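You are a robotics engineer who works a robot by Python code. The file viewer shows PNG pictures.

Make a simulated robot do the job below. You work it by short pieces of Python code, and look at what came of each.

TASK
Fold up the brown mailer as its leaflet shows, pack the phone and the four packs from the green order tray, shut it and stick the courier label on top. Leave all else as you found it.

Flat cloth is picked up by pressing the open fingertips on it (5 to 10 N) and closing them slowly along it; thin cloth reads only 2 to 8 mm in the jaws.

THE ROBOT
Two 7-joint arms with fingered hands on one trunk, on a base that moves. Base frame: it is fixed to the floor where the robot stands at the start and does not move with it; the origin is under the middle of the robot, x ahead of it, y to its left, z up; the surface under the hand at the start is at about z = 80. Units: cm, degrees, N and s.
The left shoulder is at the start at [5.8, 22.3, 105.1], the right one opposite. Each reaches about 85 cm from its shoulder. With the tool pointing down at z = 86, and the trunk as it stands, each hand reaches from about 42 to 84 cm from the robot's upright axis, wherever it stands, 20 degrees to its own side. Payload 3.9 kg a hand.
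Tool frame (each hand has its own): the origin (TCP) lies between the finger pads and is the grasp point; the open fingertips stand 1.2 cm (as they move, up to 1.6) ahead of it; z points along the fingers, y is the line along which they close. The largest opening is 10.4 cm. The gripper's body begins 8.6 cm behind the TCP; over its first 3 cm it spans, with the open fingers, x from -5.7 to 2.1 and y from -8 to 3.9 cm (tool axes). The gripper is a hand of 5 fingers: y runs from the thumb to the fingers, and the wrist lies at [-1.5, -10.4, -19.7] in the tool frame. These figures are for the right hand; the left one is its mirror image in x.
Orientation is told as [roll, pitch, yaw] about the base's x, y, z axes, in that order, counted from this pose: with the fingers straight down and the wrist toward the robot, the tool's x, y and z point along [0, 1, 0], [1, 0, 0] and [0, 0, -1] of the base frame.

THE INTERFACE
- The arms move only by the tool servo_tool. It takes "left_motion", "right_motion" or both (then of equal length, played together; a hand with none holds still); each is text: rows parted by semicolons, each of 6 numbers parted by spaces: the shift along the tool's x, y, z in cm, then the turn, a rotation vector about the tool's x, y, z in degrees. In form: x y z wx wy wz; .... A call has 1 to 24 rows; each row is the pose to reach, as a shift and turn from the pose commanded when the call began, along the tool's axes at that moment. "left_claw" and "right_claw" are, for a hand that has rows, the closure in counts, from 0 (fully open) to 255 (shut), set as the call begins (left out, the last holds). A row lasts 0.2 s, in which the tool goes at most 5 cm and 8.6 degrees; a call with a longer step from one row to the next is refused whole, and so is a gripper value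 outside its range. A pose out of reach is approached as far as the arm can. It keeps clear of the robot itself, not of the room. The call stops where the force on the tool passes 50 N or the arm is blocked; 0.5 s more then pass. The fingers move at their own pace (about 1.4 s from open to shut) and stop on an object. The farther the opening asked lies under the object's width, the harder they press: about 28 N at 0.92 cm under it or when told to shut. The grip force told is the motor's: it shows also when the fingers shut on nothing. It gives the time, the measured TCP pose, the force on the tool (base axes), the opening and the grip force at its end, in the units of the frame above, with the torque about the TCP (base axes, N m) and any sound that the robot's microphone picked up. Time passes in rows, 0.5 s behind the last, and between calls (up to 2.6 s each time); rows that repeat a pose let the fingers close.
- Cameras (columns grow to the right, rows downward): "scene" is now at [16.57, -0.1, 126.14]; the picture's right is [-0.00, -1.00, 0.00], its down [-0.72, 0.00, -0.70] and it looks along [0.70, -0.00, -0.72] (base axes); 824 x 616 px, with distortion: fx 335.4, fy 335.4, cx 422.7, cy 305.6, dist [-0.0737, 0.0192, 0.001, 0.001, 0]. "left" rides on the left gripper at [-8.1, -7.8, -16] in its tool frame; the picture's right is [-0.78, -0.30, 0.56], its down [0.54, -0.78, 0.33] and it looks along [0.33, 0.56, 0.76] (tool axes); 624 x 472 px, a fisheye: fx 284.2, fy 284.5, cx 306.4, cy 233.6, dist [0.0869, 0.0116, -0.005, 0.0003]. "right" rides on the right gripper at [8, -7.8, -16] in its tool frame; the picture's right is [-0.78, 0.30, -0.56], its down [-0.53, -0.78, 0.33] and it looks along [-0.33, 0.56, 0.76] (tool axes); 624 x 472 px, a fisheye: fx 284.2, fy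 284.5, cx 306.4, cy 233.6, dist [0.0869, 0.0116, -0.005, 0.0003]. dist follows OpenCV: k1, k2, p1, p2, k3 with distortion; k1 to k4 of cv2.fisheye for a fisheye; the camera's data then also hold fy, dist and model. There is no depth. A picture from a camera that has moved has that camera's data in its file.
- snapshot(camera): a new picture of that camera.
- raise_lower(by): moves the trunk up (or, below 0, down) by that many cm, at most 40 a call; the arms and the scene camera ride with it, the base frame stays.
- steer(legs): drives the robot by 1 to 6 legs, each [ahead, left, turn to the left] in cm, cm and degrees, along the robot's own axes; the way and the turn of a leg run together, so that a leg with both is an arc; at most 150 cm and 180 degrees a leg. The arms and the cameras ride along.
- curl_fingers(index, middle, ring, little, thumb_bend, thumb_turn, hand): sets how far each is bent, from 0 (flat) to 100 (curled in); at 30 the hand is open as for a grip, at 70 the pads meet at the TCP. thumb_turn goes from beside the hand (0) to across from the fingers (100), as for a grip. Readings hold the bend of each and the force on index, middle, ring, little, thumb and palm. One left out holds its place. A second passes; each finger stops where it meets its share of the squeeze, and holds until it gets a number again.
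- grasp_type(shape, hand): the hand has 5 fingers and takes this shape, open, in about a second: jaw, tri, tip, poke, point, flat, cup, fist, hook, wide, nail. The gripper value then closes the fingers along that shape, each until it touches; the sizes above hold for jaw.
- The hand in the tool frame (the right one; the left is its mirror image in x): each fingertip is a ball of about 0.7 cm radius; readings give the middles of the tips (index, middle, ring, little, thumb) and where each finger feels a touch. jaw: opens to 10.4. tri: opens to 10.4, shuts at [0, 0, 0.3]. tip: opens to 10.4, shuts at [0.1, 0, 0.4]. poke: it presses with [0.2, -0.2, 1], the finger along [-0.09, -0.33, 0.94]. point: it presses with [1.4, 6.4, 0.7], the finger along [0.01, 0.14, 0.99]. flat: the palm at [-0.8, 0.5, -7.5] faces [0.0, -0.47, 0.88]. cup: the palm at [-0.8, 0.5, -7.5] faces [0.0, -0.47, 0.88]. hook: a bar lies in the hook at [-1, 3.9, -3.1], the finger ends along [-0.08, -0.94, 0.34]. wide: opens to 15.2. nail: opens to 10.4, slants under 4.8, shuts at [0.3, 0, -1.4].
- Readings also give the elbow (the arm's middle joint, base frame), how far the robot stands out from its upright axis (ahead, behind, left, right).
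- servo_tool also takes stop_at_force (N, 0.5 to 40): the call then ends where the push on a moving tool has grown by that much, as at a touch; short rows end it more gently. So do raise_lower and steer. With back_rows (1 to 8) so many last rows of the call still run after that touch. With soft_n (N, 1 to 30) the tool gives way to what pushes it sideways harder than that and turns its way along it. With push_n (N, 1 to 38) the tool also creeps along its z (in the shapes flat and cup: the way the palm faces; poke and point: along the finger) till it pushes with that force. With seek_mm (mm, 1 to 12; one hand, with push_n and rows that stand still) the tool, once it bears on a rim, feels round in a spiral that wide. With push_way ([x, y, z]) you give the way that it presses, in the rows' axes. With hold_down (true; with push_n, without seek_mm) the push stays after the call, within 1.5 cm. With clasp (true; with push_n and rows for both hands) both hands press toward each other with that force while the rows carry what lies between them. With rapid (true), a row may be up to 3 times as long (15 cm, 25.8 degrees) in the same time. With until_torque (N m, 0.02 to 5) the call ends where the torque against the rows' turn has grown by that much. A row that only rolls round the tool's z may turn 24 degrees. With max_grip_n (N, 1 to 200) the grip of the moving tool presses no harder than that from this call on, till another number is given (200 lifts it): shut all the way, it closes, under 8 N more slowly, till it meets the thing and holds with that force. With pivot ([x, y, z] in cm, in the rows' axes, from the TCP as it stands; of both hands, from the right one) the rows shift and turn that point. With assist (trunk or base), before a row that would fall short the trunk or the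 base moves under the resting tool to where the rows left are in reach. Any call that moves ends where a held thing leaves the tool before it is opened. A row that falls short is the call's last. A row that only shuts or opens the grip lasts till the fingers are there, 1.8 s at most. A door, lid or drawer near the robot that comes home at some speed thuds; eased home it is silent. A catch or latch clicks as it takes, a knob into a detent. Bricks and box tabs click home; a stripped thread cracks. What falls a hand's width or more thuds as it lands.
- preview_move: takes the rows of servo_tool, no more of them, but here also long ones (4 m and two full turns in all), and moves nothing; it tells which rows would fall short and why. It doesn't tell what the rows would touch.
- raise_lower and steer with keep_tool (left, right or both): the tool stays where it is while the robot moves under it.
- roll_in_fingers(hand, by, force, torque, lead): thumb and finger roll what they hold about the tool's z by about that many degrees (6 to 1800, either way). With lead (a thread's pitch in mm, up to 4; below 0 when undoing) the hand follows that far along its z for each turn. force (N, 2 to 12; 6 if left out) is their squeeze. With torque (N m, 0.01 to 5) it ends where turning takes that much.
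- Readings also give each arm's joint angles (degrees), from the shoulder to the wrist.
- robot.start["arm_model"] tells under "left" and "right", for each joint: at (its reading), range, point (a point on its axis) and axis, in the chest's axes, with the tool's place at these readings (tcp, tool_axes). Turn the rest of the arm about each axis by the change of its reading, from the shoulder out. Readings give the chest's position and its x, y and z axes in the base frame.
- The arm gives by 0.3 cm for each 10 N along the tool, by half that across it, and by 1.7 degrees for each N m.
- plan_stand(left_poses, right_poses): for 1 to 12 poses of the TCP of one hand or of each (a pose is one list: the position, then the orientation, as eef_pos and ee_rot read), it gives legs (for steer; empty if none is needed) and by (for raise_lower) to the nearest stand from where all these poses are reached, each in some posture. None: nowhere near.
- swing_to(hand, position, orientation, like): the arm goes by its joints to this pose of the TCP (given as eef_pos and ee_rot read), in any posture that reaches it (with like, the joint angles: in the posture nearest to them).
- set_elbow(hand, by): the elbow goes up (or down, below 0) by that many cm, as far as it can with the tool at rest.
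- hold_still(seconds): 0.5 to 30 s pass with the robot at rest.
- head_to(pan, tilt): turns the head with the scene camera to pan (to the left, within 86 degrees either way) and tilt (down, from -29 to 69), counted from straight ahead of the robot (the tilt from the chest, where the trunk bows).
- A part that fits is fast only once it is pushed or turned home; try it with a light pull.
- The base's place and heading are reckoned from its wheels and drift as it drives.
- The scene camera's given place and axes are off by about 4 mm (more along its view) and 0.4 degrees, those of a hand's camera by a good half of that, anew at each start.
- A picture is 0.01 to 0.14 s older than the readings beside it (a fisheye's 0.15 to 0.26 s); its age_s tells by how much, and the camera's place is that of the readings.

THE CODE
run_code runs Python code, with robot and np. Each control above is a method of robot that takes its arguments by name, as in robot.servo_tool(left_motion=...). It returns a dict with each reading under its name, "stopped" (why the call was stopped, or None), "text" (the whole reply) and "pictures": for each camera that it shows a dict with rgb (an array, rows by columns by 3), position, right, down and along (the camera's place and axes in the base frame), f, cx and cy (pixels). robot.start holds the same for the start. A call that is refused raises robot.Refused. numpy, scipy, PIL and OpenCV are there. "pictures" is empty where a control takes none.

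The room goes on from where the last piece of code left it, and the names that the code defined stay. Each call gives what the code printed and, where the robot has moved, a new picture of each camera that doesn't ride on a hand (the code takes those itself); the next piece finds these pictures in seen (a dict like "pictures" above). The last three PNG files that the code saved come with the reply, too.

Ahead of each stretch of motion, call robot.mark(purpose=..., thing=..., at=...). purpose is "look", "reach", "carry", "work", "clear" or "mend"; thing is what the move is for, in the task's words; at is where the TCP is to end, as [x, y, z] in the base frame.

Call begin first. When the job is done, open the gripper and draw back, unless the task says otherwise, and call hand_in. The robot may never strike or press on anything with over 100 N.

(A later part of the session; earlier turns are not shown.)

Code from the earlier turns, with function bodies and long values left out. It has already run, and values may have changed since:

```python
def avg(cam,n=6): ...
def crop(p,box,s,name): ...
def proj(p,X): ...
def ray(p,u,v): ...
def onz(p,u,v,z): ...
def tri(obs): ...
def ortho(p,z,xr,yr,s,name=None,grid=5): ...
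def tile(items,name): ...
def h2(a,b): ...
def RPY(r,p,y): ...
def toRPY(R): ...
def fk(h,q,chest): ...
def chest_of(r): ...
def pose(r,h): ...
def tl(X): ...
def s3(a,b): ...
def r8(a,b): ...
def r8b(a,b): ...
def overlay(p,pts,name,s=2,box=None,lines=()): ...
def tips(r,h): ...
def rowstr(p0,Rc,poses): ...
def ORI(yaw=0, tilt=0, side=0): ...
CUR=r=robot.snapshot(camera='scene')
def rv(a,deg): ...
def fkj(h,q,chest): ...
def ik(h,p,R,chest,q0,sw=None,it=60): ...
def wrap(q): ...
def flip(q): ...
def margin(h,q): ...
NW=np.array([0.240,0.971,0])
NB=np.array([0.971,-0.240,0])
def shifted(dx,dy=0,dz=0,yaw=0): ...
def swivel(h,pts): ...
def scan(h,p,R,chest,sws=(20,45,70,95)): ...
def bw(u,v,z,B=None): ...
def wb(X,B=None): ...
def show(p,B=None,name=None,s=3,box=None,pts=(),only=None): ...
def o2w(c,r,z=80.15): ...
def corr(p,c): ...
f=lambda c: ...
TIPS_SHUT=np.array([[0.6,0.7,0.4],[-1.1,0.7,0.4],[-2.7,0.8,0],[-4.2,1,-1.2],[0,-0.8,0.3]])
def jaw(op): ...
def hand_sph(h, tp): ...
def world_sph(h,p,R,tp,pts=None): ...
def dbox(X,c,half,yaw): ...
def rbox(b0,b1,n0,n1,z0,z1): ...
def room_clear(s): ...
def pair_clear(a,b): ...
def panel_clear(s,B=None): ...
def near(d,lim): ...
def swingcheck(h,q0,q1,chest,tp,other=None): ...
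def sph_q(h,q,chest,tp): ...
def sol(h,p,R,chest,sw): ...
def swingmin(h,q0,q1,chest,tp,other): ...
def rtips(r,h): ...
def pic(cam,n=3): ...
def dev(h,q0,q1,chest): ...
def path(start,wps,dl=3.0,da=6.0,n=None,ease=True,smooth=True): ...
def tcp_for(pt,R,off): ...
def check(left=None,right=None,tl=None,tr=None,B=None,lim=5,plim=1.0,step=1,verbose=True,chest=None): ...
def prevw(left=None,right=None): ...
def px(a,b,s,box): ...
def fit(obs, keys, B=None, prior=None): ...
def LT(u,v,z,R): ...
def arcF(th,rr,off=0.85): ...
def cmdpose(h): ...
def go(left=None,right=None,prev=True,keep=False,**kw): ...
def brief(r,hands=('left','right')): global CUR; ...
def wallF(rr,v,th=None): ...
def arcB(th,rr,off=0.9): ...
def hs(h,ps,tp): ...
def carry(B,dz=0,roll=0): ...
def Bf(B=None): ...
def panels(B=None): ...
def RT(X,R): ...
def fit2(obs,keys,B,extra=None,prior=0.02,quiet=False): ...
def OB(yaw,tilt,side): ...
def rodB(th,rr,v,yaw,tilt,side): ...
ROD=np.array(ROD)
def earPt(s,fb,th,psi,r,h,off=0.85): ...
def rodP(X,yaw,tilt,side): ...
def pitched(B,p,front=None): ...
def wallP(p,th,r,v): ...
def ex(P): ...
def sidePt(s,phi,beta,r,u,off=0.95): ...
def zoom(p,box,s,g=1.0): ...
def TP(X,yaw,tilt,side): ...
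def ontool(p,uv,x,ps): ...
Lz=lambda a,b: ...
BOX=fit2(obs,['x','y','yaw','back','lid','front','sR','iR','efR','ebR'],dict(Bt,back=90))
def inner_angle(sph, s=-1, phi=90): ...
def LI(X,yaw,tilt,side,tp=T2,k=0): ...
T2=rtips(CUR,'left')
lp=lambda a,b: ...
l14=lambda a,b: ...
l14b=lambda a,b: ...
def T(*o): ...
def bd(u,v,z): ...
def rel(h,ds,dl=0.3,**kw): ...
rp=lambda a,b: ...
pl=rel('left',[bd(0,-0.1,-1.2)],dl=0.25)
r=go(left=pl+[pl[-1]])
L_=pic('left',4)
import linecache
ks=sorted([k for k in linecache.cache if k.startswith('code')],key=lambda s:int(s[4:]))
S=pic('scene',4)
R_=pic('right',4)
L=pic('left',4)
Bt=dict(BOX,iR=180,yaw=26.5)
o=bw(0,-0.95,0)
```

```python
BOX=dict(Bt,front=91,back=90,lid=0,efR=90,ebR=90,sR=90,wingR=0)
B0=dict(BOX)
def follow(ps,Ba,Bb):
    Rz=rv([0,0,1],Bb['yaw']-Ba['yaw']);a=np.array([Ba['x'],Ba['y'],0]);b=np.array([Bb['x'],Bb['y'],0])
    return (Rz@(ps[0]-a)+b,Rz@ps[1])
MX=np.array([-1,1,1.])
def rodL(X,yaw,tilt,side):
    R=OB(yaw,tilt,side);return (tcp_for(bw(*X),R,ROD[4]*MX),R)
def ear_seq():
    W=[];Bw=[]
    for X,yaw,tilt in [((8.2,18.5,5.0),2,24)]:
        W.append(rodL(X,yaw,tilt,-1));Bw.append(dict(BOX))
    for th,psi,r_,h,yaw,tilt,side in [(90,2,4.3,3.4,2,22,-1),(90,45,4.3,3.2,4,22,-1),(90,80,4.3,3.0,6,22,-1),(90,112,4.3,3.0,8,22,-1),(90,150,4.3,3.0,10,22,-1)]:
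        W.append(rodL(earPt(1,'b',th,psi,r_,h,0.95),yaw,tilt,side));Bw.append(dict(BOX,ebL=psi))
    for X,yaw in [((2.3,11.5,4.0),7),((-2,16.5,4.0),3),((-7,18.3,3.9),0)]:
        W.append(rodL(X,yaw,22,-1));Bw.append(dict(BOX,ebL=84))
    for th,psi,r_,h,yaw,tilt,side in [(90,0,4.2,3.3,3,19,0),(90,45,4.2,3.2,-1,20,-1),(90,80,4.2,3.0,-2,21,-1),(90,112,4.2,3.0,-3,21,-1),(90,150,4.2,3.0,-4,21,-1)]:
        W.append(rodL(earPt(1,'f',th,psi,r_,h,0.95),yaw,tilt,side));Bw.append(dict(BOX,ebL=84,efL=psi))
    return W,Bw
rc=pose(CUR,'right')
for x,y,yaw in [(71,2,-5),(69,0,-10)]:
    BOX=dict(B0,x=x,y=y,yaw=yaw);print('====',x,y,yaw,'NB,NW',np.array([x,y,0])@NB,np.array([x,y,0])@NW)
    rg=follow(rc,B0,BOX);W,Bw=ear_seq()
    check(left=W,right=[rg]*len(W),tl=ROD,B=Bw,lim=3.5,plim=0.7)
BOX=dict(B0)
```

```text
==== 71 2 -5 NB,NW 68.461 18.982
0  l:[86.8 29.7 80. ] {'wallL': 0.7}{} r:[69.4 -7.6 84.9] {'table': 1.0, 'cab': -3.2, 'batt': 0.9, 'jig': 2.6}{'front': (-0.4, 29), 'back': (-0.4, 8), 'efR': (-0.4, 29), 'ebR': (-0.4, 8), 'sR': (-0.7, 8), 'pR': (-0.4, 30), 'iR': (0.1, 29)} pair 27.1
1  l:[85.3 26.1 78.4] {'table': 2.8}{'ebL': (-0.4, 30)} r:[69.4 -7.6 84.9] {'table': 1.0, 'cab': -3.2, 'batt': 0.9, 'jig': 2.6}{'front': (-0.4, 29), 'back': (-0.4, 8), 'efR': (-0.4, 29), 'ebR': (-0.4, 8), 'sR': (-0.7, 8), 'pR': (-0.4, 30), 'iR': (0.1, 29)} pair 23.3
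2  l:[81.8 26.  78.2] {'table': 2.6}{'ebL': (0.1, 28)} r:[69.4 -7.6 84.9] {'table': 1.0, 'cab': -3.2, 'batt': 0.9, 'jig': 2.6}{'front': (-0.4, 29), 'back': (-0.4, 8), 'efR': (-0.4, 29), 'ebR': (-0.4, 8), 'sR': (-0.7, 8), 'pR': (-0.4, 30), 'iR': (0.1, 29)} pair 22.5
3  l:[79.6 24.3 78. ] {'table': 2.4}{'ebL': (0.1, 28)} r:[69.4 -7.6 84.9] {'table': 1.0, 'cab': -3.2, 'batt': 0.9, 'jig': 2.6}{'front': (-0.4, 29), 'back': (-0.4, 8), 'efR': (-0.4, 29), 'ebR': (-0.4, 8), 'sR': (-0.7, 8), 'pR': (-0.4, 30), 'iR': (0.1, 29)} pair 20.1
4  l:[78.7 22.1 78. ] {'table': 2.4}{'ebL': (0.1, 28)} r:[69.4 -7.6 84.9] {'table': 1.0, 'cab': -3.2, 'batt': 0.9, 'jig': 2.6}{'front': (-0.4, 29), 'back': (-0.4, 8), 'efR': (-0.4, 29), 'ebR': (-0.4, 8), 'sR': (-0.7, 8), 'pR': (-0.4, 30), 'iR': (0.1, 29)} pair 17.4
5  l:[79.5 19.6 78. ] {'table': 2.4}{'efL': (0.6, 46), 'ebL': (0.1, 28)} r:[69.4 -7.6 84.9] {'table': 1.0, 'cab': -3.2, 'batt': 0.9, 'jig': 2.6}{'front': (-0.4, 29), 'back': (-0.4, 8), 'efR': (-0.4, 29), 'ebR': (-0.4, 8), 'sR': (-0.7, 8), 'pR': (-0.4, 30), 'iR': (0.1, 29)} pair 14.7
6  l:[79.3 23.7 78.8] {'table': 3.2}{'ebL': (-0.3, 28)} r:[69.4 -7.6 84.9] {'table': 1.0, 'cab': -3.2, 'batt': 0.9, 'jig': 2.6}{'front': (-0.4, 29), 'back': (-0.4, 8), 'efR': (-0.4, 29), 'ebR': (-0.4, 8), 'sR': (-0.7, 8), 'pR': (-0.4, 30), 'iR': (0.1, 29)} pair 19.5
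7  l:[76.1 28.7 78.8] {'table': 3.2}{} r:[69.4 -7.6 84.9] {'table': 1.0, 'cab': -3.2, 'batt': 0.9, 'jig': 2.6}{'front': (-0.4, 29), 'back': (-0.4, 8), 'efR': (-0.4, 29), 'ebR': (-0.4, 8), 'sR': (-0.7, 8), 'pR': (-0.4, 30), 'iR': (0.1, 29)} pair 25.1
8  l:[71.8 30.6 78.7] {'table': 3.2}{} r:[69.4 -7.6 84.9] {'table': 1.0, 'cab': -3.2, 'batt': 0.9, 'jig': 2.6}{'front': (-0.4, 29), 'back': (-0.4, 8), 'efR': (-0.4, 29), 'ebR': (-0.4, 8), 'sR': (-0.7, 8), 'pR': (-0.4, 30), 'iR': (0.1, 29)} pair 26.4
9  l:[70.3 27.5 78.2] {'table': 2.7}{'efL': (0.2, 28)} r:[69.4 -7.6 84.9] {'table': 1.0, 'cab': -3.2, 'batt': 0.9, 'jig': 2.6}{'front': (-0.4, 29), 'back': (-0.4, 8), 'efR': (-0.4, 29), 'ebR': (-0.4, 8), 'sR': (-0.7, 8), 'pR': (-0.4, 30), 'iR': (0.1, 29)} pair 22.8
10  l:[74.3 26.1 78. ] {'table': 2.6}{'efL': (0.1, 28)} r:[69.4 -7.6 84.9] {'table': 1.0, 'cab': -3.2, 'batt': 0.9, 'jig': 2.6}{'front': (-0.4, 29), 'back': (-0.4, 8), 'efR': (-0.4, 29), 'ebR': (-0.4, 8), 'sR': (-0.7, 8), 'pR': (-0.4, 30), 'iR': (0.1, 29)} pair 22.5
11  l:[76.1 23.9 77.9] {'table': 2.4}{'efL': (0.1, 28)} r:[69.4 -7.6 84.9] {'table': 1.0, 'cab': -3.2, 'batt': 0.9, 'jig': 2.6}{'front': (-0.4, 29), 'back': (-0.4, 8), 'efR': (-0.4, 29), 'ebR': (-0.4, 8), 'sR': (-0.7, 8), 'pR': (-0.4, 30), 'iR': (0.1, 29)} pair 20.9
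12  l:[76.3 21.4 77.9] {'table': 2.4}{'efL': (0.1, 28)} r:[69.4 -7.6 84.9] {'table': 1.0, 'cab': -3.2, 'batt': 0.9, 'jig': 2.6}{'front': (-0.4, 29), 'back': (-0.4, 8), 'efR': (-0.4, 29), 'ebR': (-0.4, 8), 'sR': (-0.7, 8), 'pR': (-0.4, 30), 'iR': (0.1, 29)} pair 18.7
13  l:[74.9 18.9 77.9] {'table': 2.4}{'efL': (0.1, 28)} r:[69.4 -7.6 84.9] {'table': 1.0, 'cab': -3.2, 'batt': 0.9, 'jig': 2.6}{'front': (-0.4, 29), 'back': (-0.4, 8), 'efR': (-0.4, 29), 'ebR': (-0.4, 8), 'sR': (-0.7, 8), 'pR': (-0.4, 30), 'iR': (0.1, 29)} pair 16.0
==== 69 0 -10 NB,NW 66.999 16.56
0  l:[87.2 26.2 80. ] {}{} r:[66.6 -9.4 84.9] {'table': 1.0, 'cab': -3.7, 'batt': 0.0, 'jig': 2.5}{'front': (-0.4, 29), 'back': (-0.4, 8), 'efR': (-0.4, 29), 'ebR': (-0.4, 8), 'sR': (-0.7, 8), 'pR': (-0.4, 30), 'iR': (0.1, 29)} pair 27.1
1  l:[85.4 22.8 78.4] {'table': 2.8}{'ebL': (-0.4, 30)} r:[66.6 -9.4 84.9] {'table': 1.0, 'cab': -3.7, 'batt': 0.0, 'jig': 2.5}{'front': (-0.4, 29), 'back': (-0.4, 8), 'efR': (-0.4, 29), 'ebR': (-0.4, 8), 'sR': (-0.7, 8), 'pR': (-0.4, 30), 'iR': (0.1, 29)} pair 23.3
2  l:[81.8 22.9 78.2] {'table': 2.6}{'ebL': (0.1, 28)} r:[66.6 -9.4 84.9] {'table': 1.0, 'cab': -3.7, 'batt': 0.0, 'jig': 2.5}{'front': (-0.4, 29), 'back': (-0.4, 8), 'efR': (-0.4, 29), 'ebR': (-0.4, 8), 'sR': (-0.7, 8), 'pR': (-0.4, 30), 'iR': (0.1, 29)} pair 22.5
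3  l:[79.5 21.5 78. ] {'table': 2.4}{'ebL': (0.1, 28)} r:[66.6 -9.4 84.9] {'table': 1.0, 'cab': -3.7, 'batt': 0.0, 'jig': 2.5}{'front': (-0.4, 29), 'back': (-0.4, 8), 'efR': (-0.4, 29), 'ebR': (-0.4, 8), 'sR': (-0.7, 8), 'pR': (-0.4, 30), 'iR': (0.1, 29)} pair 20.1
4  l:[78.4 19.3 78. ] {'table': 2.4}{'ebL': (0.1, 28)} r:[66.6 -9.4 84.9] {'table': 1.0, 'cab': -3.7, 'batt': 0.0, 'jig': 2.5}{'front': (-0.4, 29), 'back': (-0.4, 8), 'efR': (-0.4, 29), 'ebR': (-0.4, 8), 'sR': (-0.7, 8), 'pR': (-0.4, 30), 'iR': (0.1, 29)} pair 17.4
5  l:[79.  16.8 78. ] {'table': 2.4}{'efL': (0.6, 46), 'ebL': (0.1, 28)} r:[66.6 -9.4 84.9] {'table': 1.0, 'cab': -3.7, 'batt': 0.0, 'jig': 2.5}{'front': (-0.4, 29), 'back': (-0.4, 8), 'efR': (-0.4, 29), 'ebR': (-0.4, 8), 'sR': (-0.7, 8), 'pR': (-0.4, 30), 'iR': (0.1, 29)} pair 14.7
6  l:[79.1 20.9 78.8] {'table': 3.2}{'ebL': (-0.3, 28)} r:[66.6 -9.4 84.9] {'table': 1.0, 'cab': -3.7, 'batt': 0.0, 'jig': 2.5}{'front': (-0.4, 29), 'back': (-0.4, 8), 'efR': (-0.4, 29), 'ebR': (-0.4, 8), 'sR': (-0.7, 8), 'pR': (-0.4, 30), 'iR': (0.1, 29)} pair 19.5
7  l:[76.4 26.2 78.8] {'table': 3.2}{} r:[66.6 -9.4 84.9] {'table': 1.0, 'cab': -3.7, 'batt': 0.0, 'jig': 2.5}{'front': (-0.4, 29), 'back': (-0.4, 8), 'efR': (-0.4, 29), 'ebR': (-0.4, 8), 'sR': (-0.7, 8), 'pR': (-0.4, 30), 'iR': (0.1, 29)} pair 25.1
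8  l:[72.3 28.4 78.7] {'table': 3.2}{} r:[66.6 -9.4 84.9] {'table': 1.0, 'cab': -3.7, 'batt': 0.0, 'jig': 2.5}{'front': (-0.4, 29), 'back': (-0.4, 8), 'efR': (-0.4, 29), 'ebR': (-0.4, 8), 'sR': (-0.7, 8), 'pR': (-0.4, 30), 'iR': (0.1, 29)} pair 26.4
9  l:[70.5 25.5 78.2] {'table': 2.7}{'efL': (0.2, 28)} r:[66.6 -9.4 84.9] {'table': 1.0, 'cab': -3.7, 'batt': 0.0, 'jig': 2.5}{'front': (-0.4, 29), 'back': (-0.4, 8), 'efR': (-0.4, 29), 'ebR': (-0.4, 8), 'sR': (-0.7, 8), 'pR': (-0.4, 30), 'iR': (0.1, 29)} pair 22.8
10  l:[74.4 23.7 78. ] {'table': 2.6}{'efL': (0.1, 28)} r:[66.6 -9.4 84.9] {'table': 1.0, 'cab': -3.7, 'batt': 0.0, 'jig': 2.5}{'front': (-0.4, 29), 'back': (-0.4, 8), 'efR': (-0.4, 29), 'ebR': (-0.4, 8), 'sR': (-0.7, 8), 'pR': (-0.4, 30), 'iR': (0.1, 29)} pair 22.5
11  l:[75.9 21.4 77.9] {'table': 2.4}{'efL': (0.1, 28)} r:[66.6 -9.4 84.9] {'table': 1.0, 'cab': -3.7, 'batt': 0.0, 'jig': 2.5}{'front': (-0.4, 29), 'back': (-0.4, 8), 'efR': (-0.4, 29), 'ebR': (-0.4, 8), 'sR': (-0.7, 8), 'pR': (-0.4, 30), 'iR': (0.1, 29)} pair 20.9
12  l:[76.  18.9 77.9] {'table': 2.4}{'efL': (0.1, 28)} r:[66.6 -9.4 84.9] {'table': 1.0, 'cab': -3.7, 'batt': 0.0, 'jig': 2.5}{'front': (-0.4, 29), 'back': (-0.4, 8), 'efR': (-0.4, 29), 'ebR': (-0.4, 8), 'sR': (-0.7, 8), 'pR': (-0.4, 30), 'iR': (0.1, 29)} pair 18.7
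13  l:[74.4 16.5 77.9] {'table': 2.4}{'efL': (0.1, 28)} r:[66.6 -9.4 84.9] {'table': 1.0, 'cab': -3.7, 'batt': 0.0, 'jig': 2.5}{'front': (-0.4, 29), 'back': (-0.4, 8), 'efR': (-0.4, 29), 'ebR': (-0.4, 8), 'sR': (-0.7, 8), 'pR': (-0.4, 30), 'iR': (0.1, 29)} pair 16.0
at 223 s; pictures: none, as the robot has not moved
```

```python
def RI(X,yaw,tilt,side,tp=None,k=0):
    tp=T2 if tp is None else tp
    R=OB(yaw,tilt,side);return (tcp_for(bw(*X),R,tp[k]),R)
GR=np.array([[0.45,-0.6,-5.71],[-1.02,9.5,-1.03],[-3.06,8.95,-1.51],[-5.29,7.13,-3.14],[0.31,-6.94,-0.32]])
for x,y,yaw in [(69,0,-10),(70,-2,-14)]:
    BOX=dict(B0,x=x,y=y,yaw=yaw,efL=84,ebL=84);print('====',x,y,yaw,'NB,NW',np.array([x,y,0])@NB,np.array([x,y,0])@NW)
    pin=TP((-6.43,-4.5,4.6),17,4,0)
    W=[rodL((-7.6,21.3,3.0),-6,17,4),rodL((-3.0,21.5,2.2),1,19,2)];Bw=[dict(BOX,sL=0),dict(BOX,sL=15)]
    for phi,be,r_,u,yw,tilt,side in [(45,0,10.8,-2.3,8,17,0),(90,0,11.5,-2,12,16,0),(92,62,11.8,-2,12,16,0)]:
        W.append(rodL(sidePt(1,phi,be,r_,u),yw,tilt,side));Bw.append(dict(BOX,sL=phi,iL=be))
    check(left=W,right=[pin]*len(W),tl=ROD,tr=TIPS_SHUT,B=Bw,lim=3.5,plim=0)
    Wc=[TP((0.2,25.4,3.2),5,3,-38),TP((-0.2,18.5,3.4),-1,0,-49),TP((-0.2,10.8,4.5),-3,0,-52),TP((-0.35,9.45,4.9),-3.5,0,-65)]
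    check(left=Wc,right=[pin]*len(Wc),tl=GR,tr=TIPS_SHUT,lim=3.5,plim=0)
    Wf=[RI((-2,10.9,15.4),20,25,-6,k=4),RI((-2,5.5,8.0),20,15,0,k=4),RI((0.7,9.35,2.3),20,5,18)]
    check(left=[Wc[-1]]*3,right=Wf,tl=GR,tr=T2,lim=3.5,plim=0)
BOX=dict(B0)
```

```text
==== 69 0 -10 NB,NW 66.999 16.56
0  l:[72.6 31.4 78.3] {'wallL': 2.7, 'table': 2.2} r:[61.9 -3.3 84.6] {'table': 3.5} pair 19.7
1  l:[76.2 31.4 77.3] {'wallL': 2.2, 'table': 1.5} r:[61.9 -3.3 84.6] {'table': 3.5} pair 20.5
2  l:[75.2 29.4 81.7] {} r:[61.9 -3.3 84.6] {'table': 3.5} pair 16.3
3  l:[73.4 22.5 86.1] {} r:[61.9 -3.3 84.6] {'table': 3.5} pair 8.7
4  l:[72.5 17.4 84.6] {} r:[61.9 -3.3 84.6] {'table': 3.5} pair 5.2
0  l:[73.6 25.  83.2] {'wallL': -2.5, 'table': 2.1} r:[61.9 -3.3 84.6] {'table': 3.5} pair 24.1
1  l:[72.  18.3 83.4] {'wallL': -0.3, 'table': 0.8} r:[61.9 -3.3 84.6] {'table': 3.5} pair 20.6
2  l:[70.7 10.7 84.5] {'table': 1.6} r:[61.9 -3.3 84.6] {'table': 3.5} pair 13.2
3  l:[70.3  9.4 84.9] {'table': 0.7} r:[61.9 -3.3 84.6] {'table': 3.5} pair 12.0
0  l:[70.3  9.4 84.9] {'table': 0.7} r:[70.4 11.4 96.4] {} pair 6.2
1  l:[70.3  9.4 84.9] {'table': 0.7} r:[69.6  6.1 88.7] {} pair 4.8
2  l:[70.3  9.4 84.9] {'table': 0.7} r:[69.8  8.1 82.3] {'table': 0.9} pair 2.9
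==== 70 -2 -14 NB,NW 68.45 14.858
0  l:[75.8 29.1 78.3] {'wallL': 3.1, 'table': 2.2} r:[62.7 -4.8 84.6] {'table': 3.5} pair 19.7
1  l:[79.4 28.8 77.3] {'table': 1.5} r:[62.7 -4.8 84.6] {'table': 3.5} pair 20.5
2  l:[78.2 26.9 81.7] {} r:[62.7 -4.8 84.6] {'table': 3.5} pair 16.3
3  l:[76.  20.1 86.1] {} r:[62.7 -4.8 84.6] {'table': 3.5} pair 8.7
4  l:[74.7 15.2 84.6] {} r:[62.7 -4.8 84.6] {'table': 3.5} pair 5.2
0  l:[76.3 22.6 83.2] {'wallL': -2.0, 'table': 2.1} r:[62.7 -4.8 84.6] {'table': 3.5} pair 23.7
1  l:[74.3 16.  83.4] {'wallL': 0.4, 'table': 0.8} r:[62.7 -4.8 84.6] {'table': 3.5} pair 20.6
2  l:[72.4  8.5 84.5] {'table': 1.6} r:[62.7 -4.8 84.6] {'table': 3.5} pair 13.2
3  l:[71.9  7.3 84.9] {'table': 0.7} r:[62.7 -4.8 84.6] {'table': 3.5} pair 12.0
0  l:[71.9  7.3 84.9] {'table': 0.7} r:[72.2  9.3 96.4] {} pair 6.2
1  l:[71.9  7.3 84.9] {'table': 0.7} r:[71.   4.1 88.7] {} pair 4.8
2  l:[71.9  7.3 84.9] {'table': 0.7} r:[71.3  6.1 82.3] {'table': 0.9} pair 2.9
at 223 s; pictures: none, as the robot has not moved
```

```python
BOX=dict(B0);BT=dict(B0,x=69.0,y=-4.3,yaw=-14)
lc=cmdpose('left');print(wb(lc[0]),wb(pose(CUR,'left')[0]))
Lx=[LI((0.7,-7.4,3.4),-20,5,-16),LI((-0.3,-4.5,9.8),-21,7,-10),LI((-4,2,13),-24,10,-5),(np.array([56,22,93.]),ORI(-8,16,0))]
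La=path(lc,Lx,dl=2.2,da=5);print(len(La))
check(left=La,tl=T2,lim=3.5,plim=1.0,step=2)
print('rod at wait');check(left=[Lx[-1]],tl=ROD,lim=5,plim=4)
B1=dict(B0);o=bw(0,0.5,0);B1['x'],B1['y']=o[0],o[1];BOX=B1
rc=cmdpose('right');print(wb(rc[0]))
Rx1=[(rc[0]+bd(-0.5,-3.2,1.2),rc[1]),TP((-1.6,-16,9),5,0,55)]
Ra=path(rc,Rx1,dl=1.5,da=5);check(left=[Lx[-1]]*len(Ra),right=Ra,tl=ROD,tr=GR,lim=2.5,plim=1.0,step=2)
Rx2=[TP((-4,-12,11.5),11,2,30),TP((-6.2,-5.5,10.3),16,4,5),TP((-6.43,-4.5,7.5),17,4,0),TP((-6.43,-4.5,4.6),17,4,0)]
Rb=path(Ra[-1],Rx2,dl=2.2,da=6);print(len(Rb));check(left=[Lx[-1]]*len(Rb),right=Rb,tl=ROD,tr=jaw(5),lim=2.5,plim=1.2,step=2)
```

```text
[-0.24168522 -8.75941368  2.5632    ] [-0.22944759 -8.50896001  2.74      ]
16
0  l:[72.6  6.4 82.8] {'table': 1.5}{'pR': (0.9, 4), 'iR': (0.5, 1)} pair 3.1
2  l:[71.4  7.9 84.2] {'table': 2.9}{} pair 4.9
4  l:[70.4  8.9 87.9] {}{} pair 5.9
6  l:[68.3 10.6 91.1] {}{} pair 8.5
8  l:[64.3 13.2 92.9] {}{} pair 11.6
10  l:[61.  16.1 93. ] {}{} pair 14.8
12  l:[58.5 18.8 93. ] {}{} pair 17.8
14  l:[56.8 21.  93. ] J4:10 {}{} pair 20.4
15  l:[56. 22. 93.] J4:9 {}{} pair 21.6
rod at wait
0  l:[56. 22. 93.] J4:9 {}{} pair 20.3
[-0.69684481 -9.98137589  4.8236    ]
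0  l:[56. 22. 93.] J4:9 {}{} r:[73.5  3.7 85. ] {'table': 0.9}{'front': (0.7, 28), 'efR': (0.7, 28), 'sR': (0.5, 28)} pair 21.9
2  l:[56. 22. 93.] J4:9 {}{} r:[74.2  1.7 85.8] {'table': 1.8}{} pair 23.3
4  l:[56. 22. 93.] J4:9 {}{} r:[74.8 -0.3 87.5] {}{} pair 24.5
6  l:[56. 22. 93.] J4:9 {}{} r:[75.2 -1.3 89. ] {}{} pair 25.1
14
0  l:[56. 22. 93.] J4:9 {}{} r:[74.7 -1.1 89.5] {}{} pair 22.5
2  l:[56. 22. 93.] J4:9 {}{} r:[73.6 -0.5 90.6] {}{} pair 21.0
4  l:[56. 22. 93.] J4:9 {}{} r:[72.   0.6 91.4] {}{} pair 18.9
6  l:[56. 22. 93.] J4:9 {}{} r:[69.7  2.6 91.4] {}{} pair 15.9
8  l:[56. 22. 93.] J4:9 {}{} r:[67.1  5.3 90.7] {}{} pair 11.7
10  l:[56. 22. 93.] J4:9 {}{} r:[65.8  6.7 88.6] {}{} pair 6.9
12  l:[56. 22. 93.] J4:9 {}{} r:[65.7  6.8 85.8] {}{} pair 4.6
13  l:[56. 22. 93.] J4:9 {}{} r:[65.7  6.8 84.6] {}{} pair 4.1
at 223 s; pictures: none, as the robot has not moved
```

```python
BOX=dict(B0)
Lx=[LI((0.7,-7.4,3.4),-20,5,-16),LI((-0.3,-4.5,9.8),-21,7,-10),LI((-3,3,12.5),-25,8,-5),(np.array([61,25,92.]),ORI(-8,12,0))]
La=path(lc,Lx,dl=2.2,da=5);print(len(La))
check(left=La,tl=T2,lim=5,plim=3.0,step=4)
robot.mark(purpose='clear',thing='brown mailer (right inner wall)',at=Lx[-1][0].round(1).tolist())
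r=go(left=La);brief(r,['right'])
S=pic('scene');R_=pic('right');L=pic('left')
show(S,B1,'s.png',4,(200,170,620,470));show(R_,B1,'r.png',2);zoom(L,(0,0,624,472),2,0.8).save('l.png')
```

```text
16
0  l:[72.7  6.4 82.8] {'table': 1.5}{'base': (1.2, 14), 'front': (1.3, 33), 'back': (1.3, 18), 'lid': (1.4, 25), 'efR': (1.4, 0), 'ebR': (0.9, 1), 'sR': (1.2, 1), 'pR': (0.9, 4), 'iR': (0.5, 1)} pair 3.1
4  l:[70.5  8.8 87.9] {}{'front': (2.2, 29), 'lid': (2.3, 24)} pair 5.9
8  l:[64.8 13.9 92.4] {}{} pair 11.9
12  l:[61.7 20.9 92.4] {}{} pair 18.6
15  l:[61. 25. 92.] {}{} pair 22.4
t 227.6 stopped: None
left [61.1, 24.99, 92.11] [-0.6, -12.0, -8.1] F [-0.1, 0.2, -0.2] op 1.96 g 0.0 ff [0.1, 0.1, 0.0, 0.0, 0.1, 0.1] q [34, 48, -26, 122, 40, -74, 29] sw 54 {'wallL': 1.0}
  > right_touch: [-, [-1.1, 7.16, -0.78], -, -, [1.37, -5.78, -1.68]]
t 227.6 stopped: None
right [73.05, 4.74, 84.75] [64.8, -0.8, 29.1] F [0.0, -0.1, 1.1] op 6.65 g 9.8 ff [0.0, 9.1, 0.0, 0.1, 9.0, 0.1] q [58, 23, -63, 56, 128, -43, -9] sw 65 {'table': 0.9}
  > right_touch: [-, [-1.1, 7.16, -0.78], -, -, [1.37, -5.78, -1.68]]
at 228 s; pictures: scene, s.png, r.png, l.png
```

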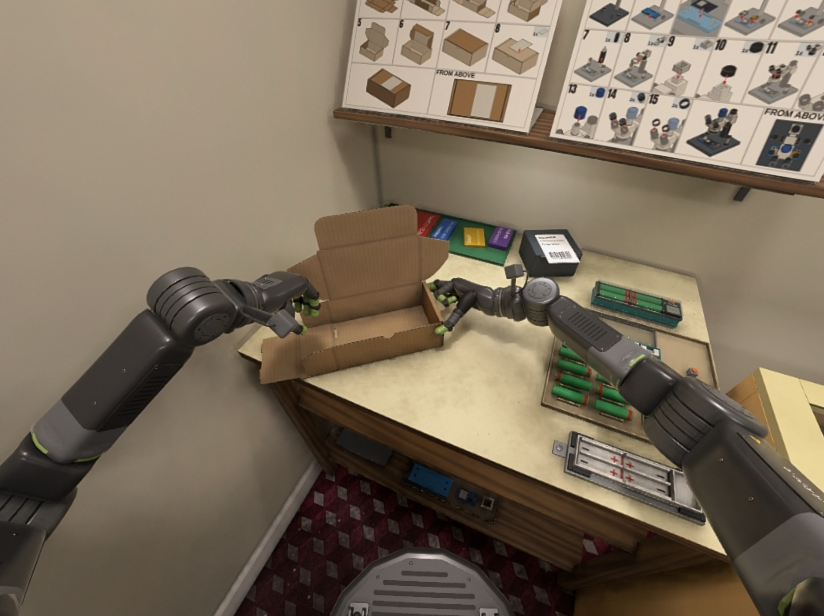

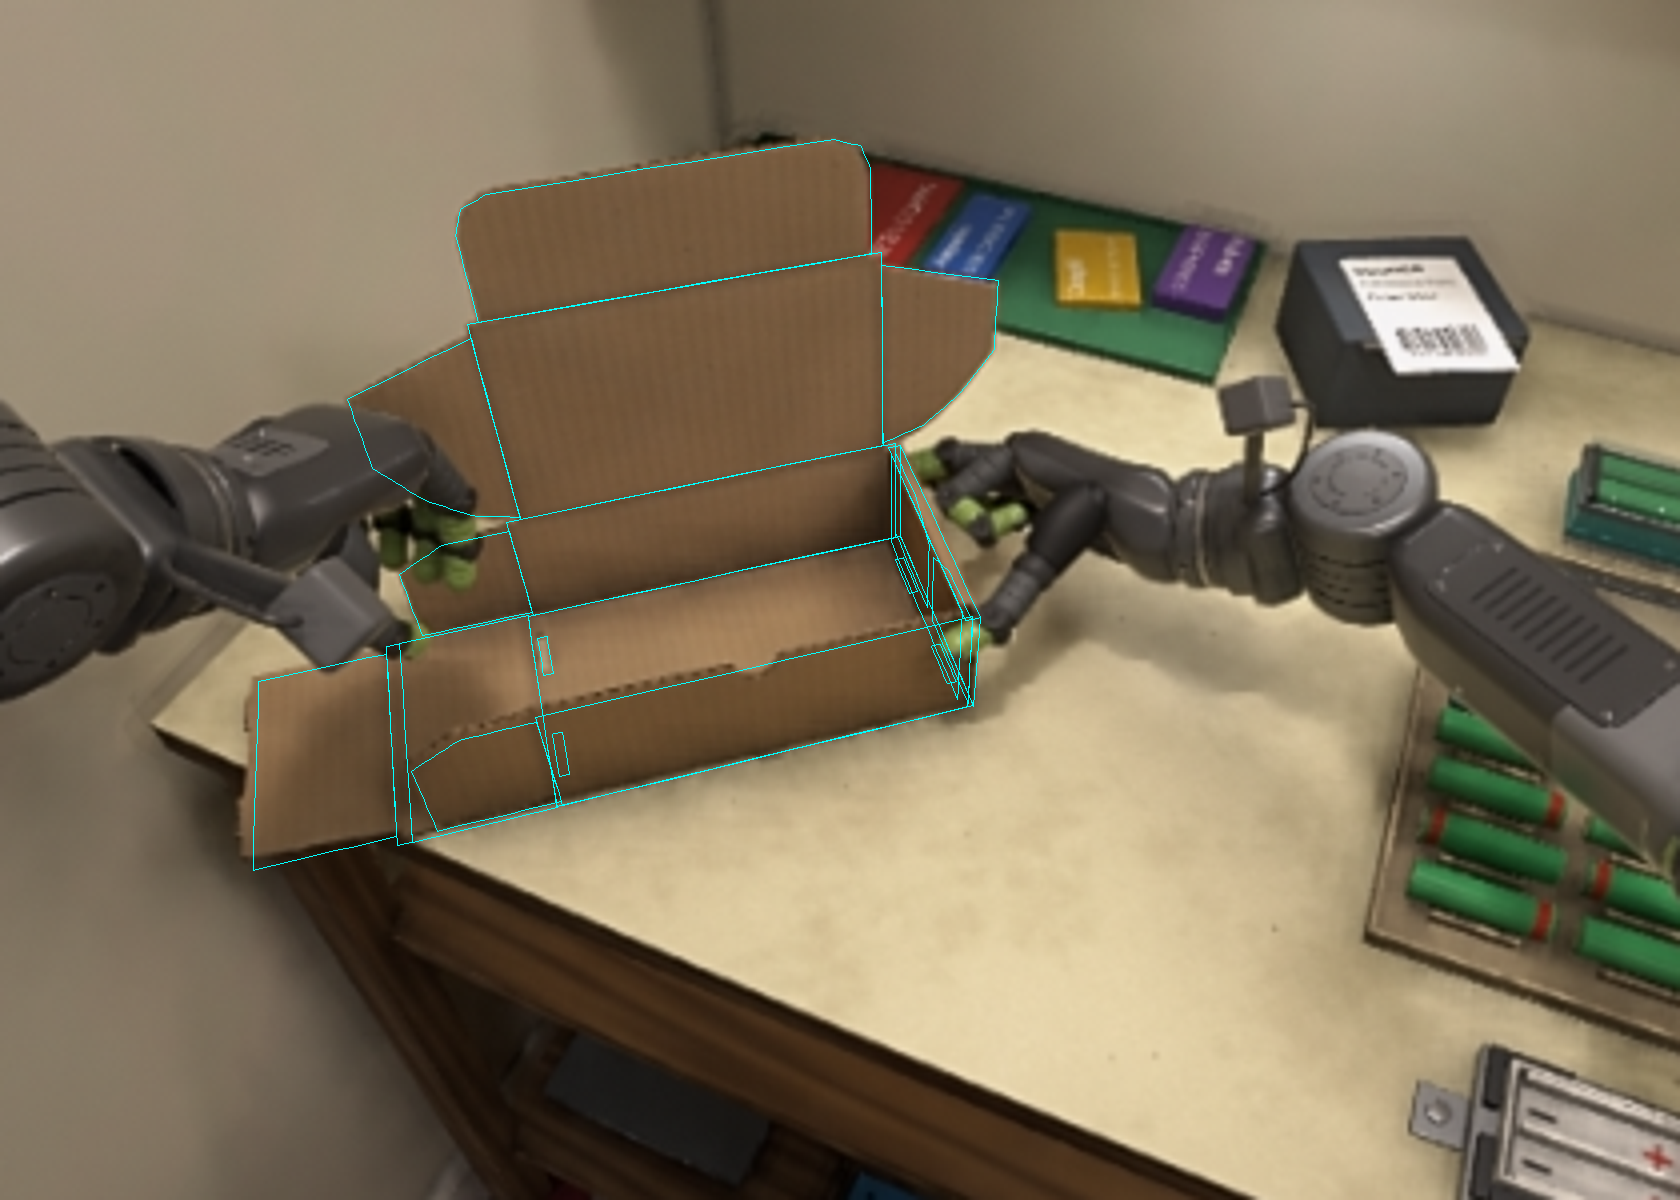

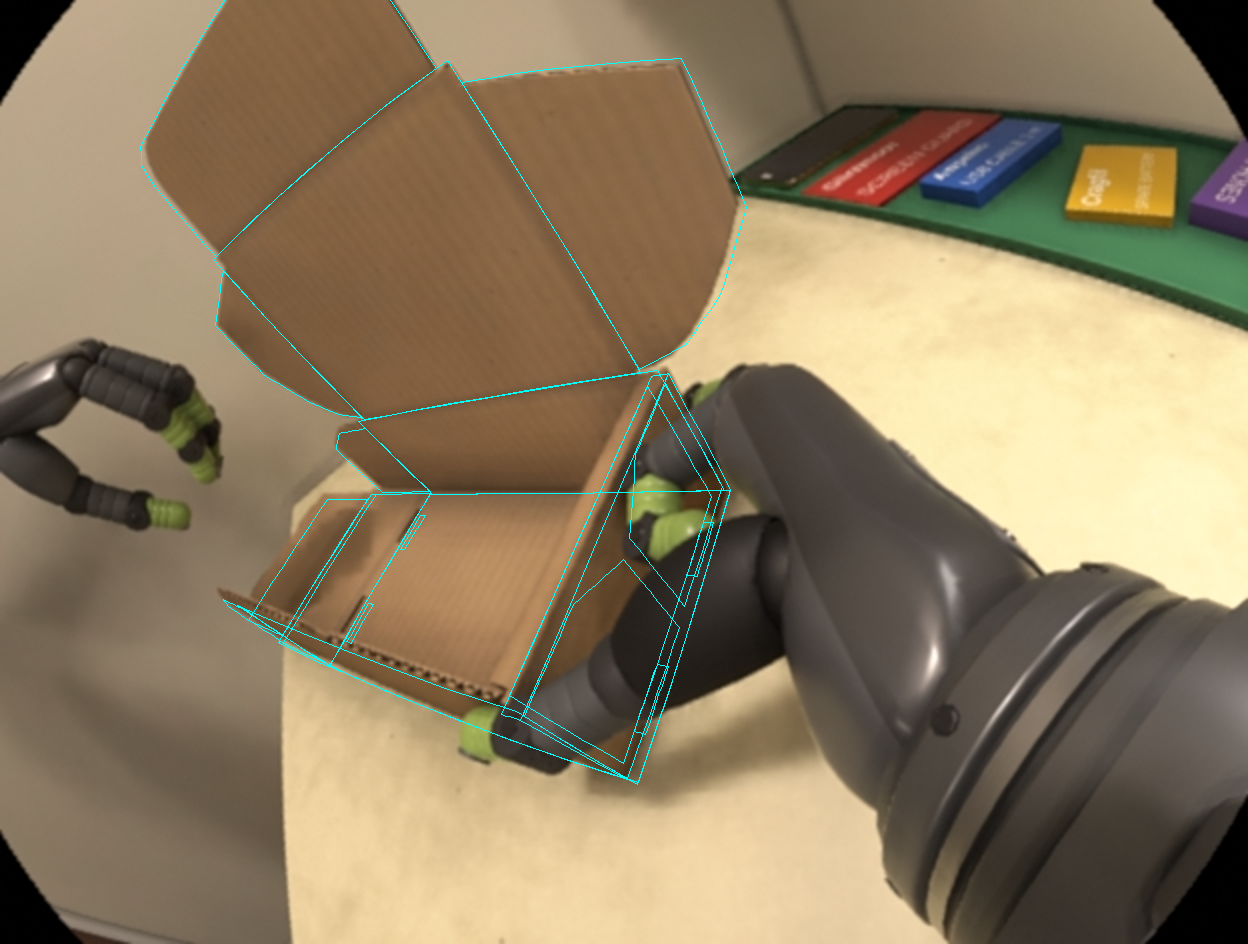

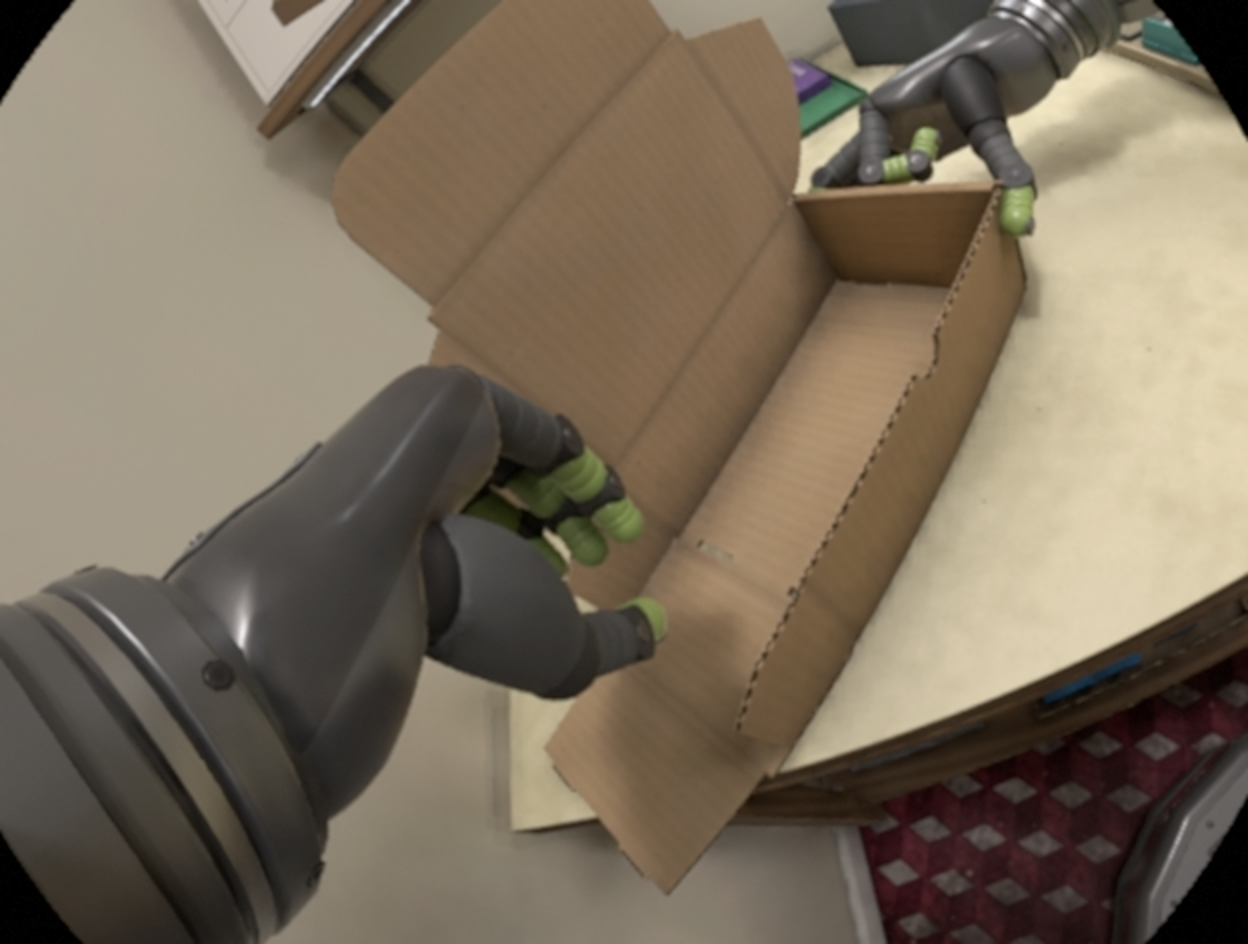

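```python
BOX=dict(B1,front=92);o=bw(0.15,0.1,0);BOX.update(x=o[0],y=o[1],yaw=26.0)
rc=pose(CUR,'right')
Rx1=[(rc[0]+bd(-0.6,-3.2,1.4),rc[1]),TP((-1.8,-16,9),5,0,55)]
Ra=path(rc,Rx1,dl=1.5,da=5)
robot.mark(purpose='clear',thing='brown mailer (right end)',at=Rx1[-1][0].round(1).tolist())
r=robot.curl_fingers(hand='right',middle=6,thumb_bend=0);brief(r,['right'])
r=go(right=Ra)
S=pic('scene');R_=pic('right');L=pic('left')
show(S,BOX,'s.png',4,(200,170,620,470));show(R_,BOX,'r.png',2);show(L,BOX,'l.png',2)
```

```text
t 229.2 stopped: None
right [73.11, 4.67, 84.83] [64.8, -0.6, 29.3] F [0.03, 0.0, 0.19] op 7.34 g 0.0 ff [0.0, 0.0, 0.0, 0.0, 0.1, 0.0] q [58, 23, -63, 56, 128, -44, -9] sw 65 {'table': 0.9}
t 230.9 stopped: None
right [74.96, -1.31, 89.09] [55.0, 0.2, 30.9] F [0.1, 0.2, -0.1] op 7.34 g 0.0 ff [0.0, 0.0, 0.1, 0.0, 0.1, 0.1] q [66, 31, -66, 62, 121, -48, -1] sw 71 {}
at 231 s; pictures: scene, s.png, r.png, l.png
```

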